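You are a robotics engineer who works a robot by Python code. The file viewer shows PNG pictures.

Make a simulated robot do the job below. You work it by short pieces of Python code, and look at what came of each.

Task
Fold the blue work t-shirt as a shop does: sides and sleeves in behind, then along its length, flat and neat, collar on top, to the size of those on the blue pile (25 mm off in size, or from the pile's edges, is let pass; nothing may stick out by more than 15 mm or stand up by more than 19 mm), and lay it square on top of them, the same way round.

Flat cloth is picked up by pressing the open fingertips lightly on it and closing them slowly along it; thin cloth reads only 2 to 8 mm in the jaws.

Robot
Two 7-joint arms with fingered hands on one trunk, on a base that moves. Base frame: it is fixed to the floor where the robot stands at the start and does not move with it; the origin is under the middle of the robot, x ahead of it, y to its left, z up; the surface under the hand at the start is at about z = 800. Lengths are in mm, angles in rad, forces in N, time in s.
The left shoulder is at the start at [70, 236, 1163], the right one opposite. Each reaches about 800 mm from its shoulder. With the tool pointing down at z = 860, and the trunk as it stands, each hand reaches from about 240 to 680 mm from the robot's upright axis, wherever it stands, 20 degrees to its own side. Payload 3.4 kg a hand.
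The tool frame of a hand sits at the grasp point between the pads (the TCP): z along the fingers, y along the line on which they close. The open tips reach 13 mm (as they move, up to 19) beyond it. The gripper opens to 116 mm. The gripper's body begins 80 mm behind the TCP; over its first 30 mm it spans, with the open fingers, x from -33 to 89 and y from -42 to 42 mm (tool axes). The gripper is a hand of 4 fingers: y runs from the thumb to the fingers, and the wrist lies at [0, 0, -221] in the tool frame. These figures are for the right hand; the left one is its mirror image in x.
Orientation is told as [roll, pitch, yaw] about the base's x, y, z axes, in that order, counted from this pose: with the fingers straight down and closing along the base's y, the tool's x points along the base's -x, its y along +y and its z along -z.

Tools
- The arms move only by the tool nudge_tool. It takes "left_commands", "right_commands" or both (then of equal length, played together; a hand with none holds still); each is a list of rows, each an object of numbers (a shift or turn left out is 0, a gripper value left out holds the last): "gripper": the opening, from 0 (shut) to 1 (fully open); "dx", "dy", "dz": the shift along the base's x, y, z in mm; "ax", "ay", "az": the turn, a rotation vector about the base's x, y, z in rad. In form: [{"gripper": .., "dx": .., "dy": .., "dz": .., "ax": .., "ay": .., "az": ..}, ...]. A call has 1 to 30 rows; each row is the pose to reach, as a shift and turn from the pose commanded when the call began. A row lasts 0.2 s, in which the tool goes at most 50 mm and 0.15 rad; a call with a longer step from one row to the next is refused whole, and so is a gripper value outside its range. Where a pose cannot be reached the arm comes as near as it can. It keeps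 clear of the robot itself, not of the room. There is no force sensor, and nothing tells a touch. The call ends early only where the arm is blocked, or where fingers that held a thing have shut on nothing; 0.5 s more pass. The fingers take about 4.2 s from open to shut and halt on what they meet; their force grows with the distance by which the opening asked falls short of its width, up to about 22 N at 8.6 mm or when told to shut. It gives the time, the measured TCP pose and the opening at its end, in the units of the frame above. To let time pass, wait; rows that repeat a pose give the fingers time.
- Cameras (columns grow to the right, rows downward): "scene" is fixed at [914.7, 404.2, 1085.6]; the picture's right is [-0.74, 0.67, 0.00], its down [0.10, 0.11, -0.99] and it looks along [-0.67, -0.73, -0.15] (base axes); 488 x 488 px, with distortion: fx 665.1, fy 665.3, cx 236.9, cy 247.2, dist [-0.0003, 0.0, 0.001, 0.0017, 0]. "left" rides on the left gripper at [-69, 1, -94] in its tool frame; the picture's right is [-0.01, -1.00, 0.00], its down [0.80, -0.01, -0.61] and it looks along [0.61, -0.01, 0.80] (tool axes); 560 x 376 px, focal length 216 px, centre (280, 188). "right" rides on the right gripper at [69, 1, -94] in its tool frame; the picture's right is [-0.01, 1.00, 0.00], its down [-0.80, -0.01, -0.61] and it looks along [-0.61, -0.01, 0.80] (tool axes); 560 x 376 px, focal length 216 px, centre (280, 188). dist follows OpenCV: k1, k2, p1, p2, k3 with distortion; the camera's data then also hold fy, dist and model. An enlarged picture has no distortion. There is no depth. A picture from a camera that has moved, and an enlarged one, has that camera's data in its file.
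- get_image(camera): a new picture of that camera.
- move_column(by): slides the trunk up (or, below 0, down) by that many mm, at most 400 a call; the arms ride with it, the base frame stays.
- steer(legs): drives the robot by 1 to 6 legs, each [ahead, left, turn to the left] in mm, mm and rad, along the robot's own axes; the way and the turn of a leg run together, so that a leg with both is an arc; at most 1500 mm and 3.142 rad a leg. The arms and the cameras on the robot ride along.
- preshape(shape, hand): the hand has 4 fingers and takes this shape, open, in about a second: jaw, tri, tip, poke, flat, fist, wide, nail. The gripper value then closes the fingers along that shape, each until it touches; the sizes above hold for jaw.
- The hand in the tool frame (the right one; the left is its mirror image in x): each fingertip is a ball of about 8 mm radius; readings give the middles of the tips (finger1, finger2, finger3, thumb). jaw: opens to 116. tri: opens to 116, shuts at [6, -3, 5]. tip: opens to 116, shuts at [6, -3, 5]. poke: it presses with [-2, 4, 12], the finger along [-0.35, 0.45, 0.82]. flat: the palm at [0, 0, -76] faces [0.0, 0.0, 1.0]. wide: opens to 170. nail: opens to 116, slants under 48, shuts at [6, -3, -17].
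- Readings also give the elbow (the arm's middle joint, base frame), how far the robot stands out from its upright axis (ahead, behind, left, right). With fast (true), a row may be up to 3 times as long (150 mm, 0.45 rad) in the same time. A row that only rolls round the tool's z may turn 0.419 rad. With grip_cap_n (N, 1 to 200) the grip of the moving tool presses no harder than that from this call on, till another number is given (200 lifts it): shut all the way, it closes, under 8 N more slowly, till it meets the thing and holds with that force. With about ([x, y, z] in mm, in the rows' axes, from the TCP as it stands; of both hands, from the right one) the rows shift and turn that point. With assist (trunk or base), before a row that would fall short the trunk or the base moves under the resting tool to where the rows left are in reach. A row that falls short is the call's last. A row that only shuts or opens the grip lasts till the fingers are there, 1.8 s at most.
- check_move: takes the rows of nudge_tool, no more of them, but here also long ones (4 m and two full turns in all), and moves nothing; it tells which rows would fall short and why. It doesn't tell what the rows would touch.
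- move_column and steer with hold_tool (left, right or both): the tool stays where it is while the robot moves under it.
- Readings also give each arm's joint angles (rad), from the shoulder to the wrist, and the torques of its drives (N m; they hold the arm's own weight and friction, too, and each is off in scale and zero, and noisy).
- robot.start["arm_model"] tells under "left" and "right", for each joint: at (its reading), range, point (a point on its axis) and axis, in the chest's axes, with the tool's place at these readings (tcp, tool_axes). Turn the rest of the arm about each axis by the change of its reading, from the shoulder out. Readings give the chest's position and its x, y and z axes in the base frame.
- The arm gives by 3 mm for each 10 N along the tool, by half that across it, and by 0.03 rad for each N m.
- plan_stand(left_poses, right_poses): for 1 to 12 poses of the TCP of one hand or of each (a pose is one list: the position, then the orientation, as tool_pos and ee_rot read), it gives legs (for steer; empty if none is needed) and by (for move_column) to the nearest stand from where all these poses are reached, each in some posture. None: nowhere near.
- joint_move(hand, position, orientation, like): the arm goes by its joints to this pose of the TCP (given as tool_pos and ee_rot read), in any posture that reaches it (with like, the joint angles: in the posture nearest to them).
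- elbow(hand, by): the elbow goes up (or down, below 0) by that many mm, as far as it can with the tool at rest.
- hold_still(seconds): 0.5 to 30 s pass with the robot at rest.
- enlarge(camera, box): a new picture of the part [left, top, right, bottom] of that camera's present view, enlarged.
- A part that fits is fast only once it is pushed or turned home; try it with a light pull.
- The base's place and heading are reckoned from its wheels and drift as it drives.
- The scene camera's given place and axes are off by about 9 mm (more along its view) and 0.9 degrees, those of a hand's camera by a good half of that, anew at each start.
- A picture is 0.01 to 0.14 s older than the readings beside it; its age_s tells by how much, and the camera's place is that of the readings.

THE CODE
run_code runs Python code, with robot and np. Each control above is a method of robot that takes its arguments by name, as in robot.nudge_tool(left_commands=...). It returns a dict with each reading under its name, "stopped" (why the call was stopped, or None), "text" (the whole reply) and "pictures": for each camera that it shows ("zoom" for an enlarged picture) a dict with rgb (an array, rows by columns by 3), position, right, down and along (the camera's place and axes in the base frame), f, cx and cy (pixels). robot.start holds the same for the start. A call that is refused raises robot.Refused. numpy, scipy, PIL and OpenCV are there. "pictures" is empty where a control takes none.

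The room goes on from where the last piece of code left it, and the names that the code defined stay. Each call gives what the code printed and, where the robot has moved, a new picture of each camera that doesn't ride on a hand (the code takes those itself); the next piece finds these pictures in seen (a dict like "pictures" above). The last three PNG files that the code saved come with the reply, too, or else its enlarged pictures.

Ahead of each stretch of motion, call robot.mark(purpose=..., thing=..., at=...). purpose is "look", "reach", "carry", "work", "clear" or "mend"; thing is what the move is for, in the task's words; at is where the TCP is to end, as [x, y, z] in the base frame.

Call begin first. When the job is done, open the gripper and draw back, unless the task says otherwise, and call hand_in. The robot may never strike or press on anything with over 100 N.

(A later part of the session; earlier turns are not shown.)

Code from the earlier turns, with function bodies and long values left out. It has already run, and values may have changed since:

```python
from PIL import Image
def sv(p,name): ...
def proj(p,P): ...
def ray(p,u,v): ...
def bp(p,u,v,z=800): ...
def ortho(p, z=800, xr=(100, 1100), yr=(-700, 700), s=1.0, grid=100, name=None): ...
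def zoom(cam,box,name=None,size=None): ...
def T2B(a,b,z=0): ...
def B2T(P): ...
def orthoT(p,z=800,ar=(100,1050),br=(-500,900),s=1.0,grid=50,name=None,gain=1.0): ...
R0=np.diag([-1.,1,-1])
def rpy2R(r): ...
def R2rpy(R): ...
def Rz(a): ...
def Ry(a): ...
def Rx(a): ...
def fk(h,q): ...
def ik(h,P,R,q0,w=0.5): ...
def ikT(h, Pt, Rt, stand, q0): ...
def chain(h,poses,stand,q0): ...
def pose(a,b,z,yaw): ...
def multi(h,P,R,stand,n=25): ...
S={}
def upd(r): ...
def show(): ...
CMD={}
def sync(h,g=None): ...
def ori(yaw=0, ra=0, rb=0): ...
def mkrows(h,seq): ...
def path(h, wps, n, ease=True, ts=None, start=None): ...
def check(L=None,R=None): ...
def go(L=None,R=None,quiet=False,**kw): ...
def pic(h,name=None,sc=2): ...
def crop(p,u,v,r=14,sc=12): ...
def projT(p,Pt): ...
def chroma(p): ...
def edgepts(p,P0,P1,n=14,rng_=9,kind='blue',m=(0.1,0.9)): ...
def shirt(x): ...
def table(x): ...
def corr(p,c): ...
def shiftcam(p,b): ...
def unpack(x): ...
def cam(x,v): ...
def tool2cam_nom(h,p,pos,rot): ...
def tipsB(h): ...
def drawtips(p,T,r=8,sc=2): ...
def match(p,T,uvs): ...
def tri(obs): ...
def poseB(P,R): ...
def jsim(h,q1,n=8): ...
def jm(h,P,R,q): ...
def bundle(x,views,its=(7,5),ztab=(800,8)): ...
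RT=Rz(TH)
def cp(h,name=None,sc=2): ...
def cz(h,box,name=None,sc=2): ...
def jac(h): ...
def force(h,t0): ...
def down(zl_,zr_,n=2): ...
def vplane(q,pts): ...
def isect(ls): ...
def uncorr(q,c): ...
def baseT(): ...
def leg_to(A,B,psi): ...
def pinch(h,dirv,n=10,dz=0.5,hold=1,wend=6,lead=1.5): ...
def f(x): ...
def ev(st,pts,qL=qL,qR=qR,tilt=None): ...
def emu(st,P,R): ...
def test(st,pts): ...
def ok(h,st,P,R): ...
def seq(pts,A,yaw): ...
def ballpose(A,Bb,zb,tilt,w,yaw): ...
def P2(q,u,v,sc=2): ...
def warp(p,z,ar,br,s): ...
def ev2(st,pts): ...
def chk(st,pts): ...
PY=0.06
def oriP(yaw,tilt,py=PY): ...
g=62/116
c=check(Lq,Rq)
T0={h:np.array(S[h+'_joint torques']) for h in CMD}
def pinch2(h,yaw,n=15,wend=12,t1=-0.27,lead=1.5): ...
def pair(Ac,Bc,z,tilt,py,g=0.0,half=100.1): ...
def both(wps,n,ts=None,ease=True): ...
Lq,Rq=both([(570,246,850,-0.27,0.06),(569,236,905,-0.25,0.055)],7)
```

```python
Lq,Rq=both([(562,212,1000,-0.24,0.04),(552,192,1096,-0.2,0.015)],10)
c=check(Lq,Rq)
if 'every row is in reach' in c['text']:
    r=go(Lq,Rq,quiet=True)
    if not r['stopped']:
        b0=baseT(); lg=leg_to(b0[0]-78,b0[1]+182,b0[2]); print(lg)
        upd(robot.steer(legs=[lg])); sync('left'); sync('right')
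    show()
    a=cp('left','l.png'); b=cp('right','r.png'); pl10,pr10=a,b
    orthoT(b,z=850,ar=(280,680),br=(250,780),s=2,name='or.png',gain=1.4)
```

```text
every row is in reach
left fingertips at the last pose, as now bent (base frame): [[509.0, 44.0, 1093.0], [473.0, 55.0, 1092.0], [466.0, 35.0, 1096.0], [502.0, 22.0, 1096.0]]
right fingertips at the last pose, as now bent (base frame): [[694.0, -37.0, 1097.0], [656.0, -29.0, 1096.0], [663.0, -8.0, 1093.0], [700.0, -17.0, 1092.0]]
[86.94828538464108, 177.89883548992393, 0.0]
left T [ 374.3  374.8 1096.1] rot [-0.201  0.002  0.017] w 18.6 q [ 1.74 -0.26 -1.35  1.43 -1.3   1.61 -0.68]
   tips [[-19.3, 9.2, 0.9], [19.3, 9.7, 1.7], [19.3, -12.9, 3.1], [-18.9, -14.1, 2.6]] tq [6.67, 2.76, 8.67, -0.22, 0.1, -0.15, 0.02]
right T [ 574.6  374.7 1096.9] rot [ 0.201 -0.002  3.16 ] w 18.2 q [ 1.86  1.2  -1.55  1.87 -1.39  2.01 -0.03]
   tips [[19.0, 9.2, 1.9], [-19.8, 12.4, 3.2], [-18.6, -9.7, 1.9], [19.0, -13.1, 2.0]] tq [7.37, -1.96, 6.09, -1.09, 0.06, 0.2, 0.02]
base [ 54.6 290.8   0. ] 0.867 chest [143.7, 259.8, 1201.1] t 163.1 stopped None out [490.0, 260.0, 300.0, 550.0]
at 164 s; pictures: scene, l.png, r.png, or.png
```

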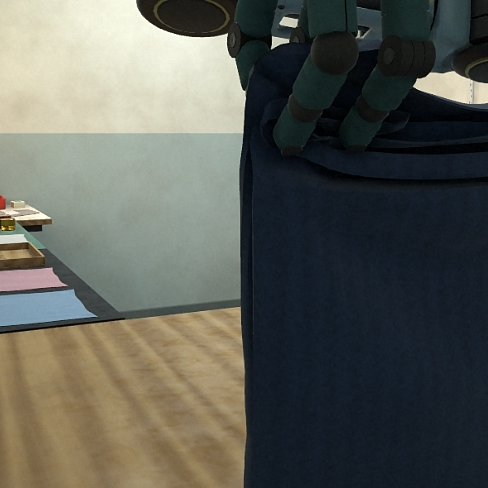

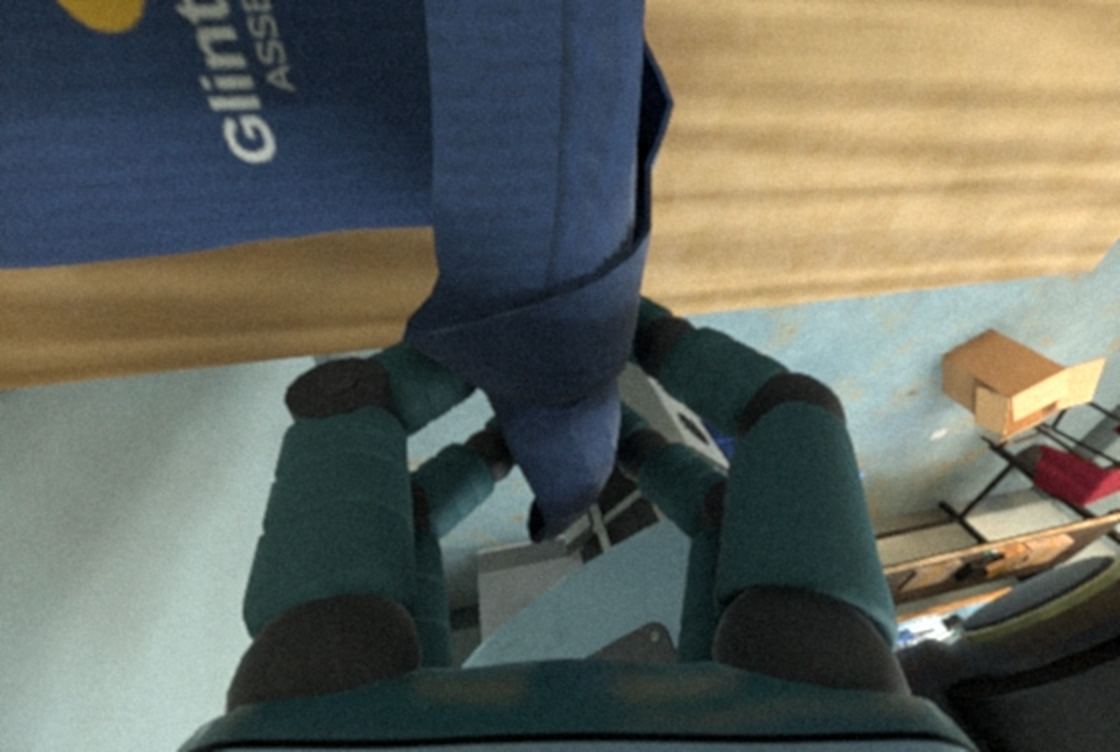

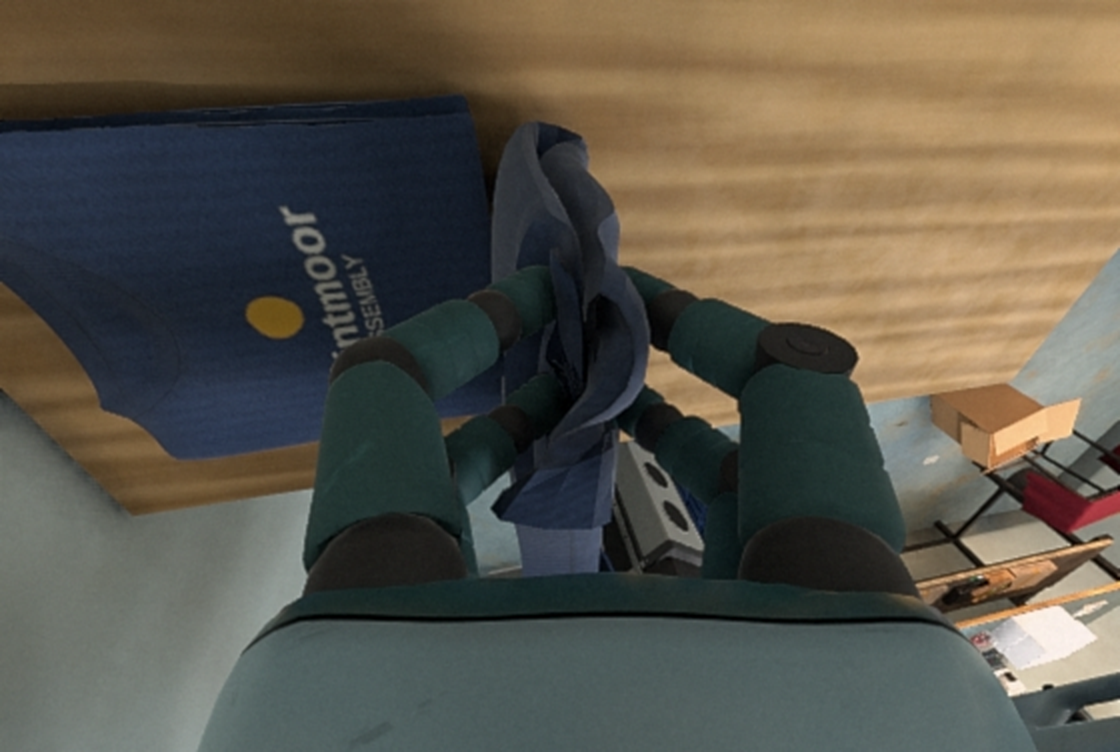

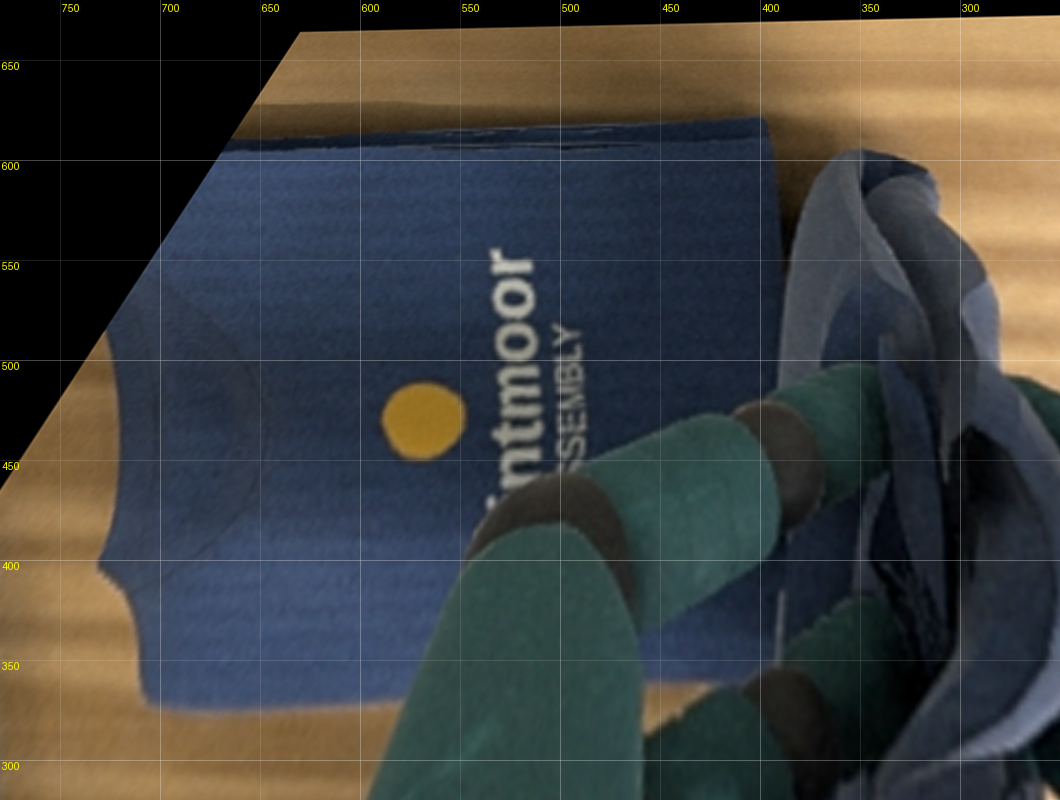

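```python
Lq,Rq=both([(474,440,1096,-0.17,0.025),(473,510,1062,-0.15,0.03)],8)
c=check(Lq,Rq)
if 'every row is in reach' in c['text']:
    go(Lq,Rq)
    a=cp('left','l.png'); b=cp('right','r.png')
    orthoT(b,z=858,ar=(280,680),br=(280,780),s=2,name='or.png',gain=1.4)
```

```text
every row is in reach
left fingertips at the last pose, as now bent (base frame): [[534.0, 369.0, 1059.0], [498.0, 380.0, 1058.0], [491.0, 359.0, 1061.0], [528.0, 347.0, 1061.0]]
right fingertips at the last pose, as now bent (base frame): [[720.0, 291.0, 1061.0], [682.0, 299.0, 1061.0], [689.0, 321.0, 1058.0], [726.0, 312.0, 1058.0]]
left T [ 372.4  509.7 1061.8] rot [-0.154 -0.005  0.03 ] w 18.6 q [ 1.66  0.04 -1.42  1.52 -1.37  1.63 -0.9 ]
   tips [[-19.3, 9.2, 0.9], [19.3, 9.7, 1.7], [19.3, -12.9, 3.1], [-18.9, -14.1, 2.6]] tq [9.29, 0.78, 8.15, 0.15, 0.07, -0.06, 0.04]
right T [ 572.4  512.5 1061.5] rot [ 0.154 -0.002  3.168] w 17.5 q [ 1.84  0.76 -1.71  1.48 -1.38  1.79 -0.03]
   tips [[19.0, 9.2, 1.9], [-19.8, 12.4, 3.2], [-18.6, -9.7, 1.9], [19.0, -13.1, 2.0]] tq [10.59, -0.39, 6.53, -0.82, -0.02, 0.0, 0.03]
base [ 54.6 290.8   0. ] 0.867 chest [143.8, 261.9, 1201.2] t 166.6 stopped None out [590.0, 260.0, 290.0, 480.0]
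at 167 s; pictures: scene, l.png, r.png, or.png
```

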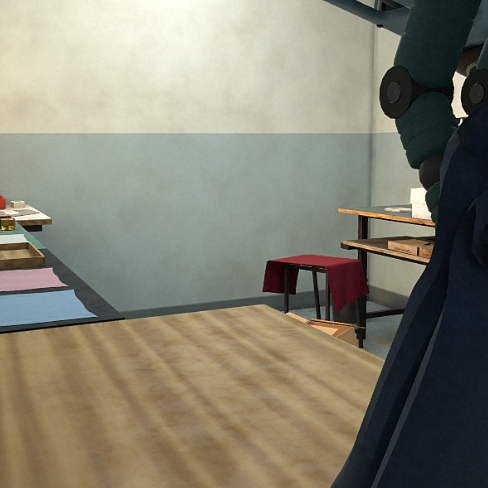

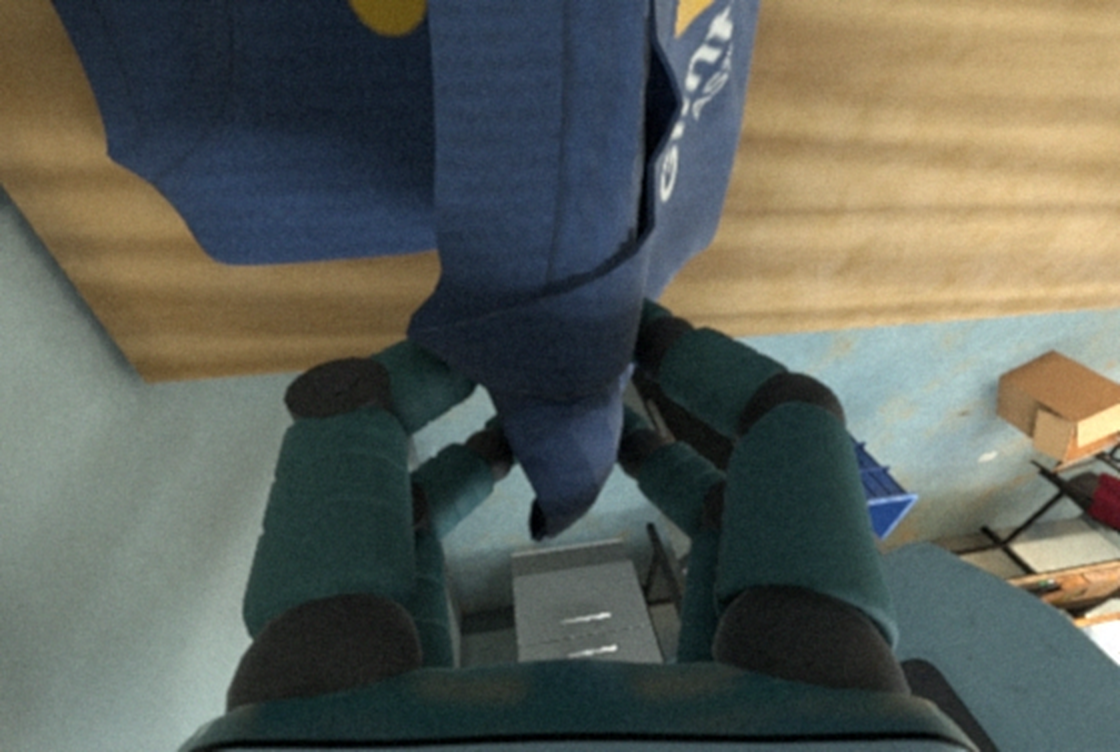

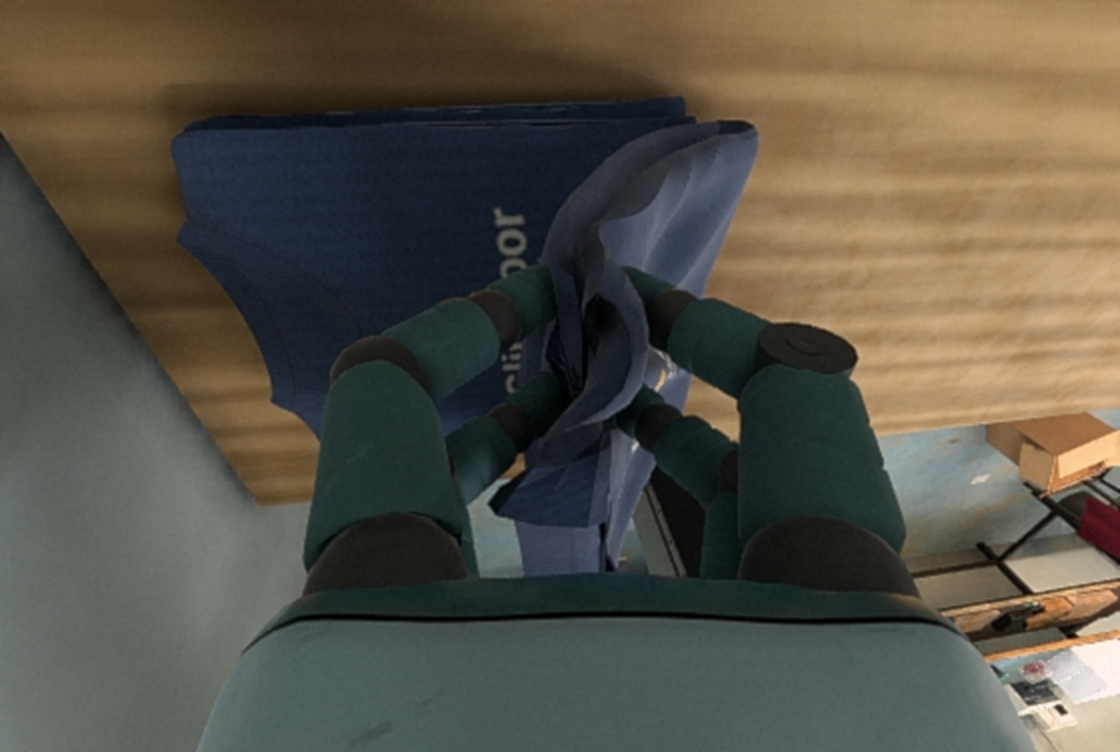

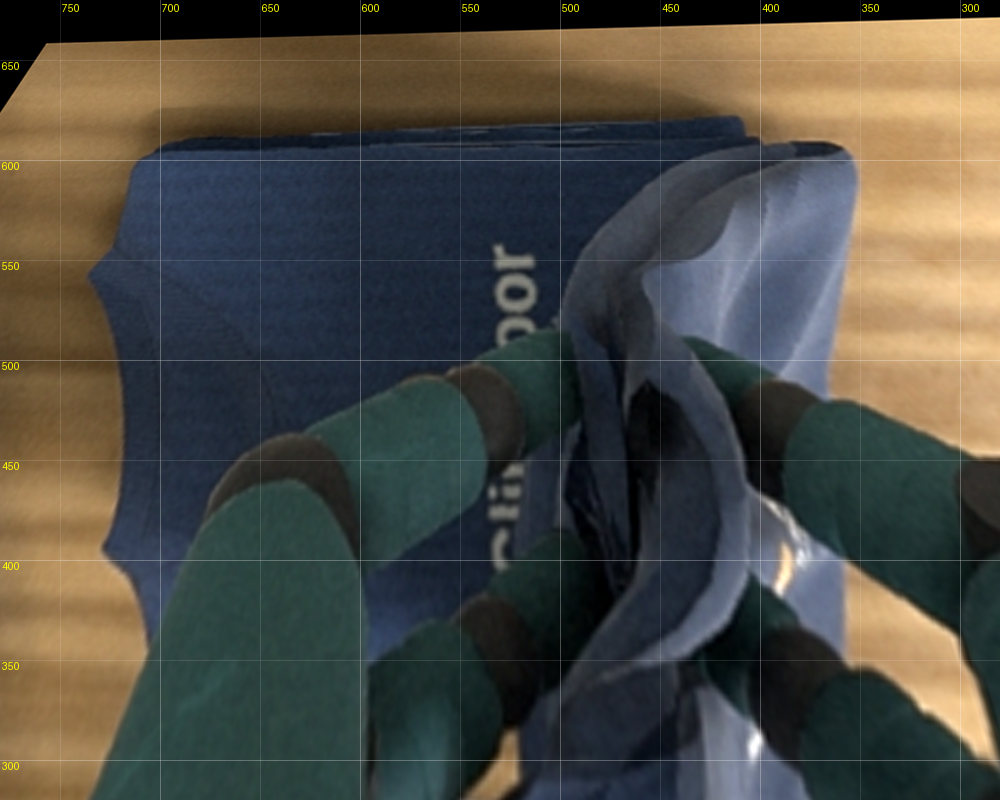

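```python
Lq,Rq=both([(471,578,1005,-0.14,0.03),(469,622,935,-0.13,0.03),(468,646,882,-0.12,0.03)],11)
c=check(Lq,Rq)
if 'every row is in reach' in c['text']:
    go(Lq,Rq)
    a=cp('left','l.png'); b=cp('right','r.png')
    ims=[orthoT(v,z=862,ar=(290,660),br=(330,760),s=1.6,gain=1.4) for v in (b,a)]
    W,H=ims[0].size; m=Image.new('RGB',(2*W,H)); m.paste(ims[0],(0,0)); m.paste(ims[1],(W,0)); m.save('a.png')
```

```text
every row is in reach
left fingertips at the last pose, as now bent (base frame): [[572.0, 500.0, 880.0], [536.0, 510.0, 879.0], [530.0, 489.0, 880.0], [566.0, 478.0, 881.0]]
right fingertips at the last pose, as now bent (base frame): [[758.0, 421.0, 881.0], [721.0, 429.0, 880.0], [727.0, 451.0, 879.0], [764.0, 442.0, 879.0]]
left T [366.5 645.1 882.7] rot [-0.124 -0.002  0.031] w 17.9 q [ 1.39  0.22 -1.63  1.34 -1.61  1.39 -1.29]
   tips [[-18.9, 8.9, 1.5], [19.3, 9.7, 1.7], [19.3, -12.9, 3.1], [-18.9, -14.1, 2.6]] tq [8.52, -0.13, 6.69, 0.39, -0.08, 0.09, 0.06]
right T [567.  649.3 883.2] rot [0.122 0.    3.168] w 17.5 q [ 1.46  0.12 -1.76  0.56 -1.49  1.48 -0.29]
   tips [[19.0, 9.2, 1.9], [-19.8, 12.4, 3.2], [-18.6, -9.7, 1.9], [19.0, -13.1, 2.0]] tq [11.11, -0.61, 3.21, -0.84, 0.04, -0.52, -0.04]
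base [ 54.6 290.8   0. ] 0.867 chest [142.9, 262.4, 1201.3] t 170.1 stopped None out [690.0, 260.0, 330.0, 310.0]
at 171 s; pictures: scene, l.png, r.png, a.png
```

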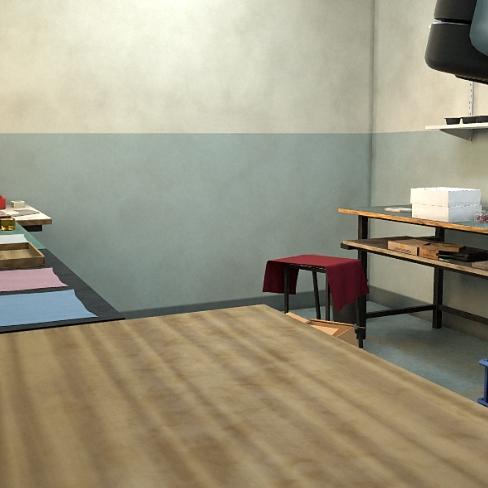

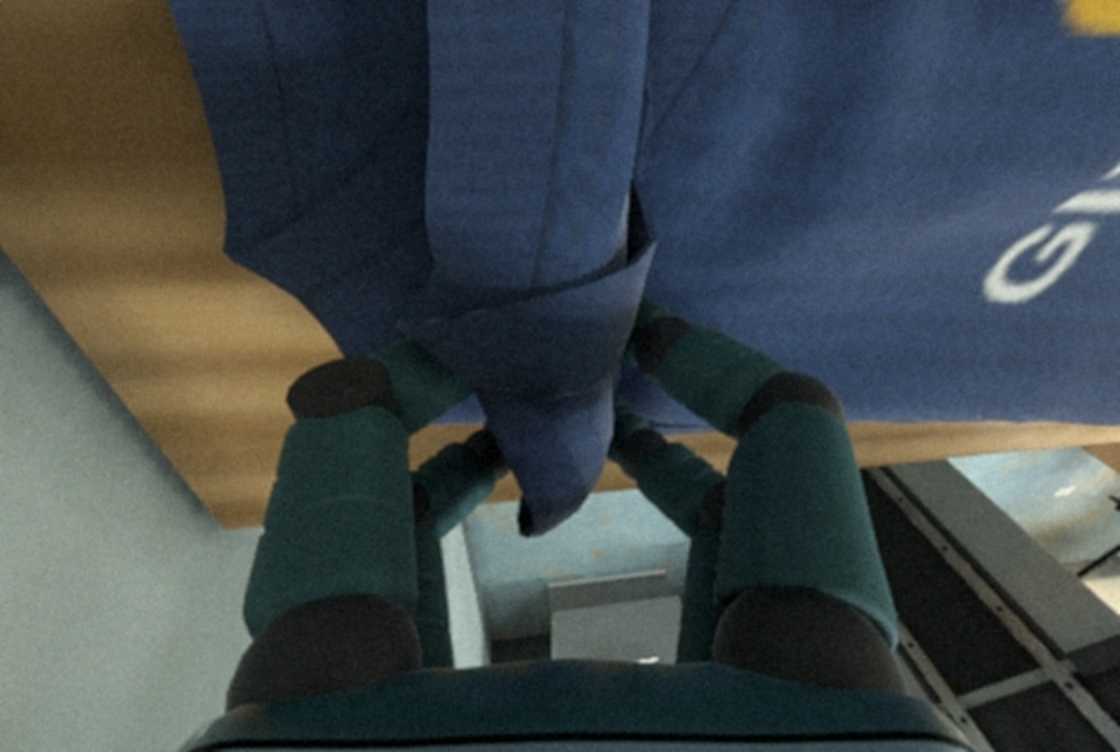

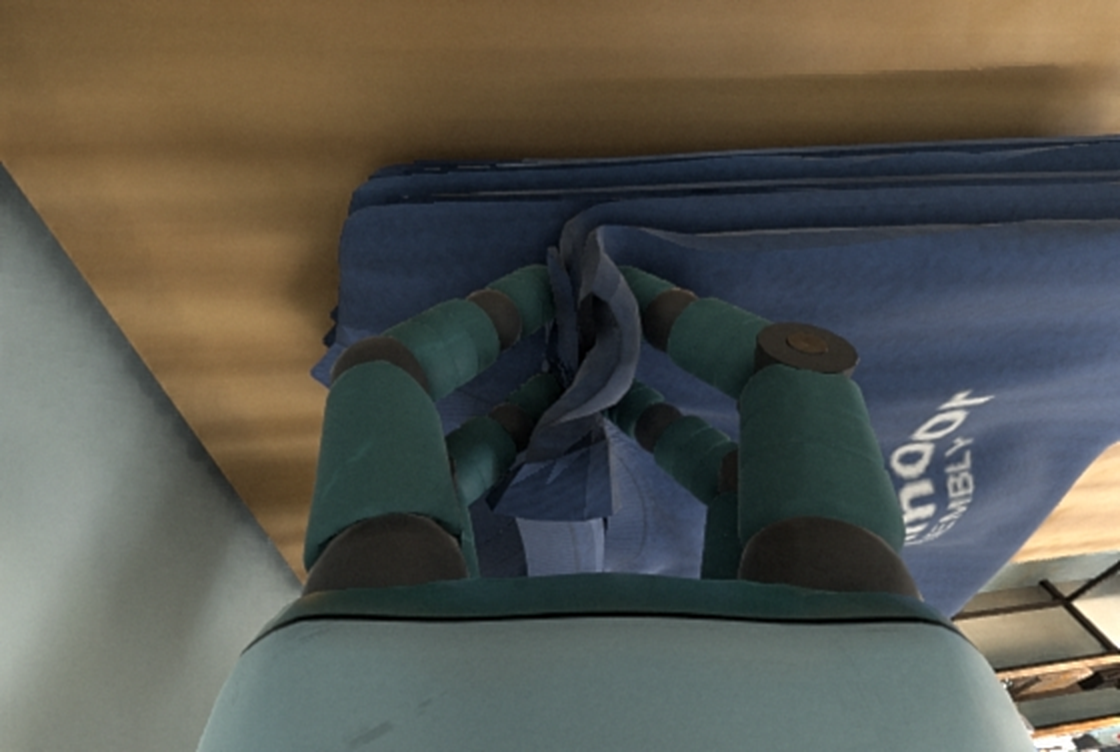

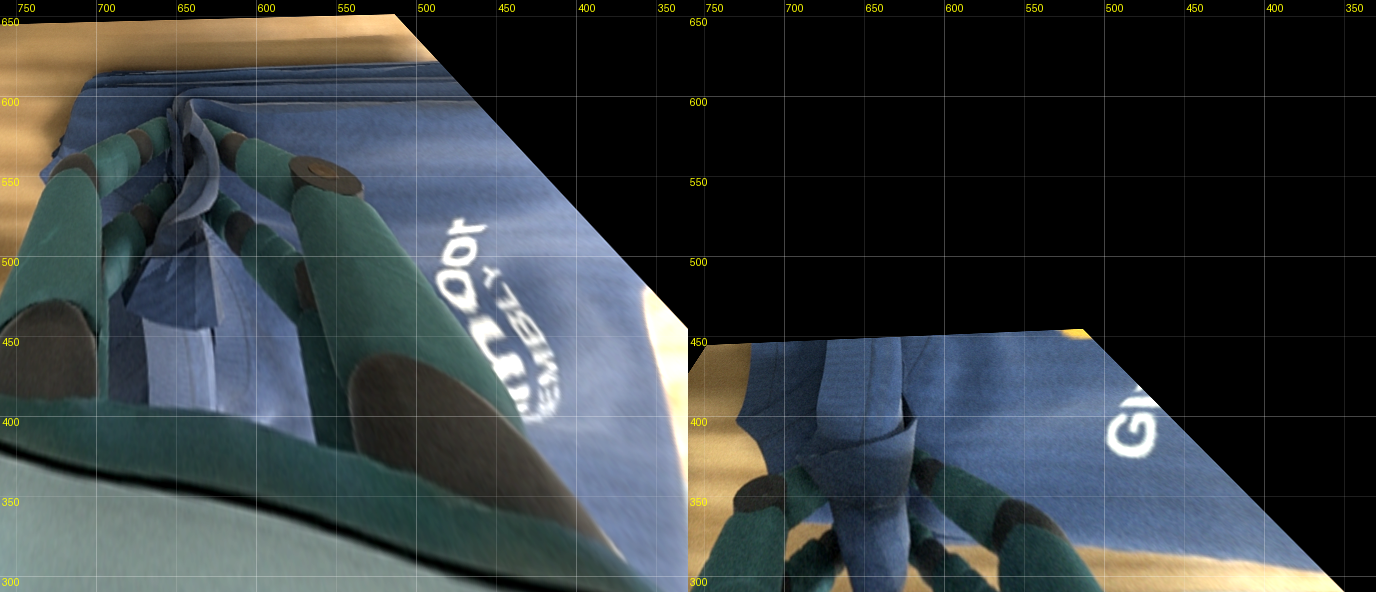

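```python
show()
pl=cp('left','l.png'); pr=cp('right','r.png')
```

```text
left T [366.5 645.1 882.7] rot [-0.124 -0.002  0.031] w 17.9 q [ 1.39  0.22 -1.63  1.34 -1.61  1.39 -1.29]
   tips [[-18.9, 8.9, 1.5], [19.3, 9.7, 1.7], [19.3, -12.9, 3.1], [-18.9, -14.1, 2.6]] tq [8.52, -0.13, 6.69, 0.39, -0.08, 0.09, 0.06]
right T [567.  649.3 883.2] rot [0.122 0.    3.168] w 17.5 q [ 1.46  0.12 -1.76  0.56 -1.49  1.48 -0.29]
   tips [[19.0, 9.2, 1.9], [-19.8, 12.4, 3.2], [-18.6, -9.7, 1.9], [19.0, -13.1, 2.0]] tq [11.11, -0.61, 3.21, -0.84, 0.04, -0.52, -0.04]
base [ 54.6 290.8   0. ] 0.867 chest [142.9, 262.4, 1201.3] t 170.1 stopped None out [690.0, 260.0, 330.0, 310.0]
at 172 s; pictures: l.png, r.png
```

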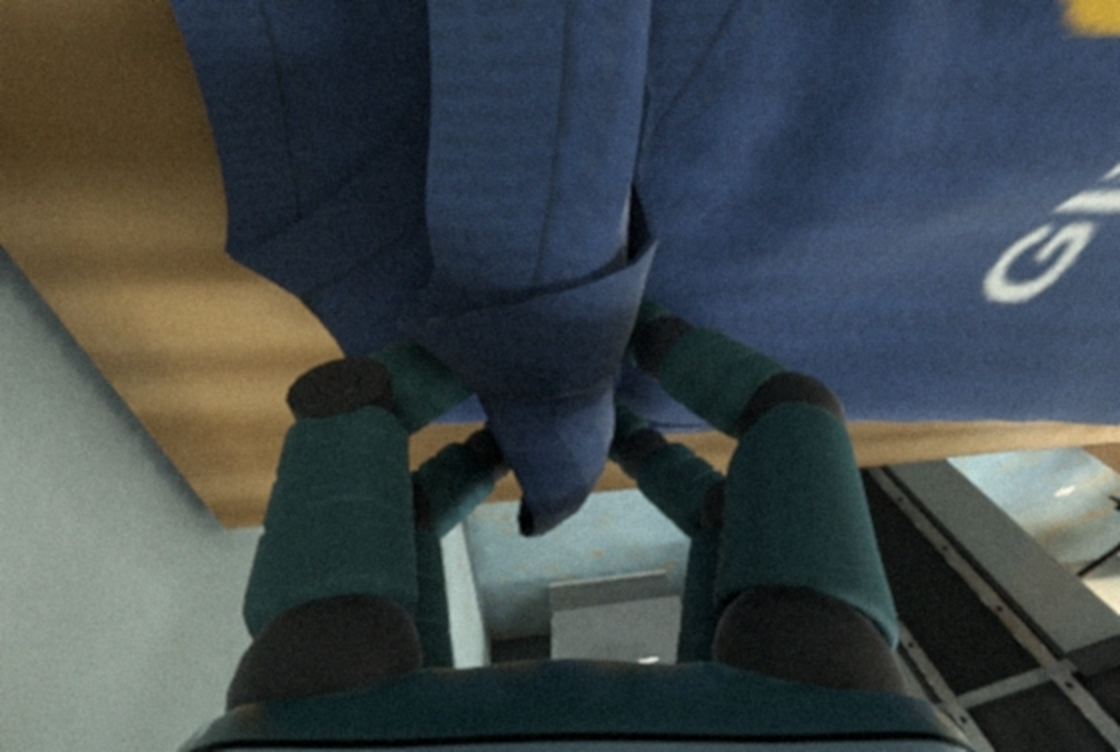

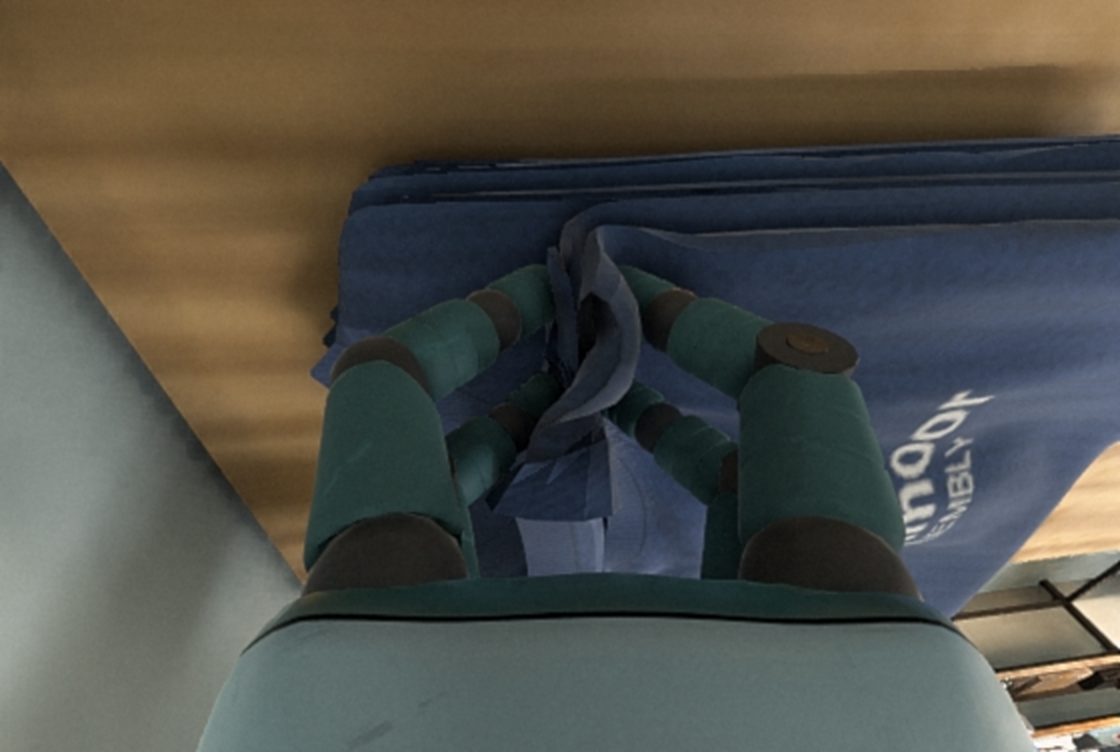

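```python
orthoT(pr,z=866,ar=(280,680),br=(280,800),s=2,name='o.png',gain=1.5)
z=cz('right',[380,40,560,260],'z.png',sc=2)
for Bc,tl in [(660,0.0),(663,0.0),(663,-0.06),(663,-0.12)]:
    Lq,Rq=both([(468,Bc,872,tl,0.03)],4)
    c=check(Lq,Rq); print(Bc,tl,c['text'][:300])
```

```text
every row is in reach
left fingertips at the last pose, as now bent (base frame): [[577.0, 513.0, 870.0], [540.0, 524.0, 870.0], [534.0, 503.0, 869.0], [570.0, 491.0, 869.0]]
right fingertips at the last pose, as now bent (base frame): [[762.0, 435.0, 870.0], [725.0, 443.0, 869.0], [732.0, 465.0, 870.0], [769.0, 456.0, 870.0]]
660 0.0 every row is in reach
left fingertips at the last pose, as now bent (base frame): [[577.0, 513.0, 870.0], [540.0, 524.0, 870.0], [534.0, 503.0, 869.0], [570.0, 491.0, 869.0]]
right fingertips at the last pose, as now bent (base frame): [[762.0, 435.0, 870.0], [725.0, 443.0, 869.0], [732.0, 465.0, 87
every row is in reach
left fingertips at the last pose, as now bent (base frame): [[578.0, 516.0, 870.0], [541.0, 527.0, 870.0], [535.0, 506.0, 869.0], [571.0, 494.0, 869.0]]
right fingertips at the last pose, as now bent (base frame): [[763.0, 438.0, 870.0], [726.0, 446.0, 869.0], [733.0, 468.0, 870.0], [770.0, 459.0, 870.0]]
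663 0.0 every row is in reach
left fingertips at the last pose, as now bent (base frame): [[578.0, 516.0, 870.0], [541.0, 527.0, 870.0], [535.0, 506.0, 869.0], [571.0, 494.0, 869.0]]
right fingertips at the last pose, as now bent (base frame): [[763.0, 438.0, 870.0], [726.0, 446.0, 869.0], [733.0, 468.0, 87
every row is in reach
left fingertips at the last pose, as now bent (base frame): [[578.0, 516.0, 869.0], [541.0, 527.0, 869.0], [535.0, 506.0, 870.0], [571.0, 494.0, 870.0]]
right fingertips at the last pose, as now bent (base frame): [[763.0, 438.0, 871.0], [726.0, 446.0, 870.0], [733.0, 468.0, 869.0], [770.0, 459.0, 869.0]]
663 -0.06 every row is in reach
left fingertips at the last pose, as now bent (base frame): [[578.0, 516.0, 869.0], [541.0, 527.0, 869.0], [535.0, 506.0, 870.0], [571.0, 494.0, 870.0]]
right fingertips at the last pose, as now bent (base frame): [[763.0, 438.0, 871.0], [726.0, 446.0, 870.0], [733.0, 468.0, 86
right hand would fall short: row 3, 4 (row 3: the arm is stretched; short by 5.0 mm and 0.0 rad; the last pose is in reach with the trunk moved by -50.0 mm; with assist the robot looks for a place from which the rows are in reach)
left fingertips at the last pose, as now bent (base frame): [[578.0, 516.0, 869.0], [541.0, 527.0, 869.0], [535.0, 505.0, 870.0], [571.0, 494.0, 871.0]]
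right fingertips at the last pose, as now bent (base frame): [[763.0, 437.0, 871.0], [726.0, 445.0, 870.0], [733.0, 467.0, 869.0], [770.0, 458.0, 869.0]]
663 -0.12 right hand would fall short: row 3, 4 (row 3: the arm is stretched; short by 5.0 mm and 0.0 rad; the last pose is in reach with the trunk moved by -50.0 mm; with assist the robot looks for a place from which the rows are in reach)
left fingertips at the last pose, as now bent (base frame): [[578.0,
at 172 s; pictures: scene, o.png, z.png
```

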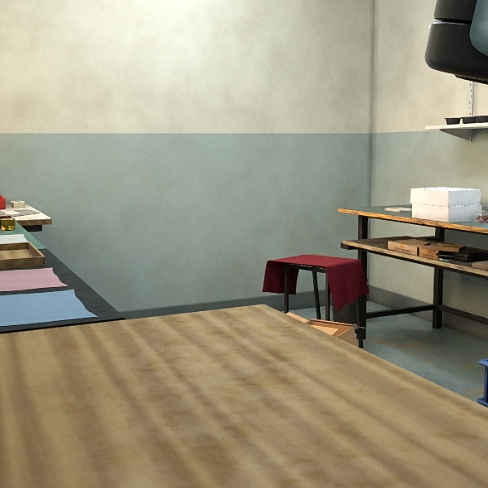

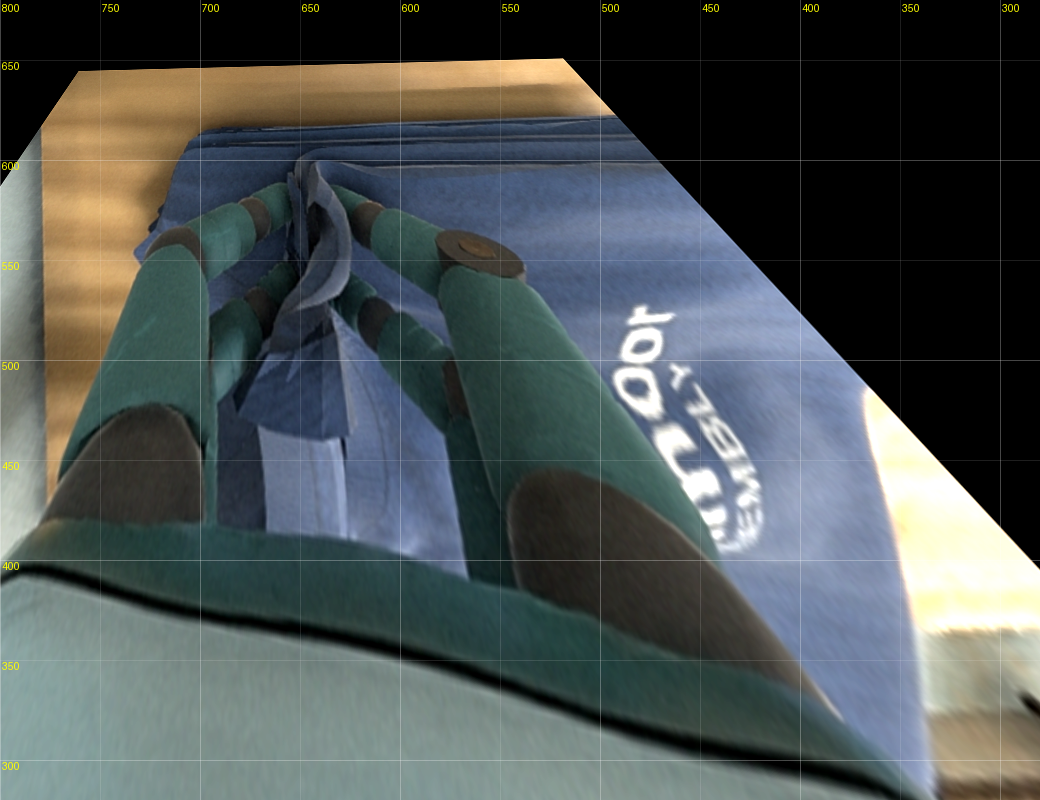

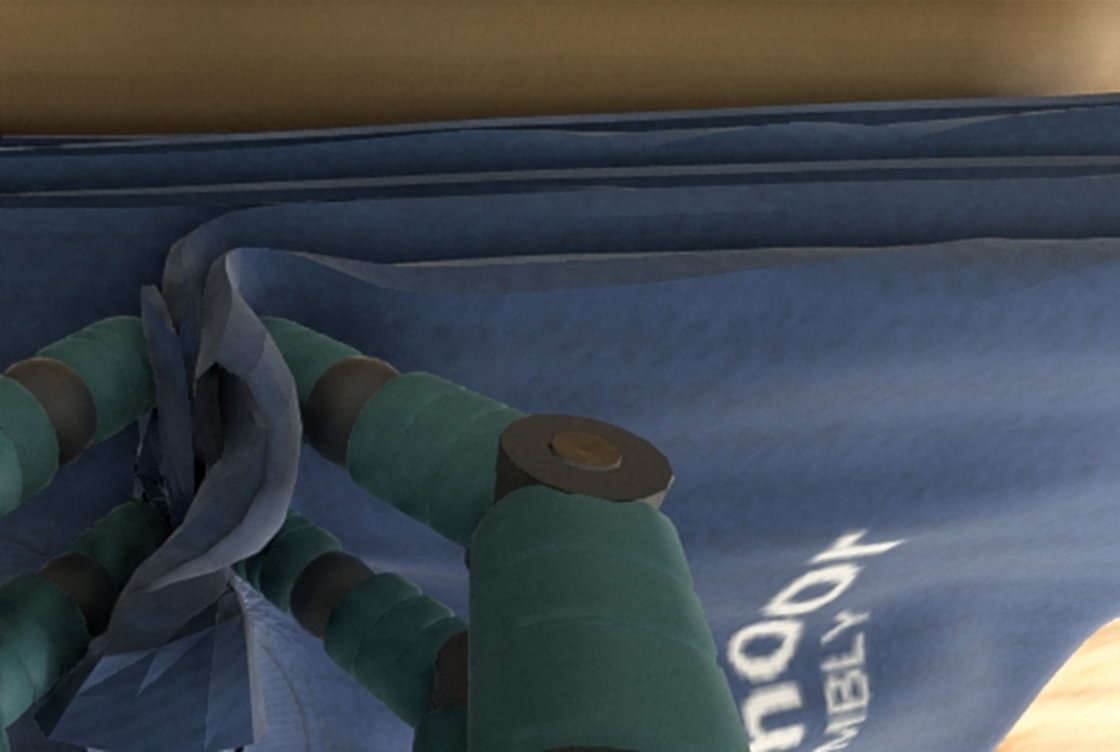

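```python
robot.mark(purpose='carry',thing='blue work t-shirt',at=list(T2B(468.5,664,873)))
Lq,Rq=both([(468.5,657,880,-0.06,0.03),(468.5,664,873,0.0,0.03)],6)
c=check(Lq,Rq)
T0={h:np.array(S[h+'_joint torques']) for h in CMD}
if 'every row is in reach' in c['text']:
    go(Lq,Rq)
    for h in CMD: print(h,np.round(force(h,T0[h]),1))
pl2=cp('left','l.png'); pr2=cp('right','r.png')
orthoT(pr2,z=866,ar=(280,680),br=(280,800),s=2,name='o.png',gain=1.5)
```

```text
every row is in reach
left fingertips at the last pose, as now bent (base frame): [[578.0, 517.0, 871.0], [542.0, 528.0, 871.0], [536.0, 507.0, 870.0], [572.0, 495.0, 870.0]]
right fingertips at the last pose, as now bent (base frame): [[764.0, 438.0, 871.0], [727.0, 446.0, 870.0], [733.0, 469.0, 871.0], [770.0, 459.0, 871.0]]
left T [367.2 658.8 878.8] rot [-0.011 -0.005  0.031] w 17.9 q [ 1.41  0.2  -1.68  1.33 -1.68  1.39 -1.25]
   tips [[-19.1, 9.9, 3.3], [19.1, 9.8, 2.8], [19.3, -12.9, 3.1], [-19.1, -13.0, 1.4]] tq [6.75, 3.67, 2.03, -1.57, -2.33, 0.48, 0.03]
right T [567.4 662.7 878.6] rot [ 0.005 -0.002  3.174] w 17.5 q [ 1.44  0.18 -1.74  0.63 -1.49  1.36 -0.28]
   tips [[19.0, 9.2, 1.9], [-19.2, 12.0, 1.6], [-18.9, -9.9, 3.5], [19.0, -13.1, 2.0]] tq [8.52, -1.83, 2.96, -0.11, 0.47, -1.72, 0.02]
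base [ 54.6 290.7   0. ] 0.867 chest [139.6, 258.9, 1201.4] t 173.6 stopped None out [690.0, 260.0, 330.0, 320.0]
left [-7.6 -4.9 11. ]
right [-4.  -3.6  7.2]
at 175 s; pictures: scene, l.png, r.png, o.png
```

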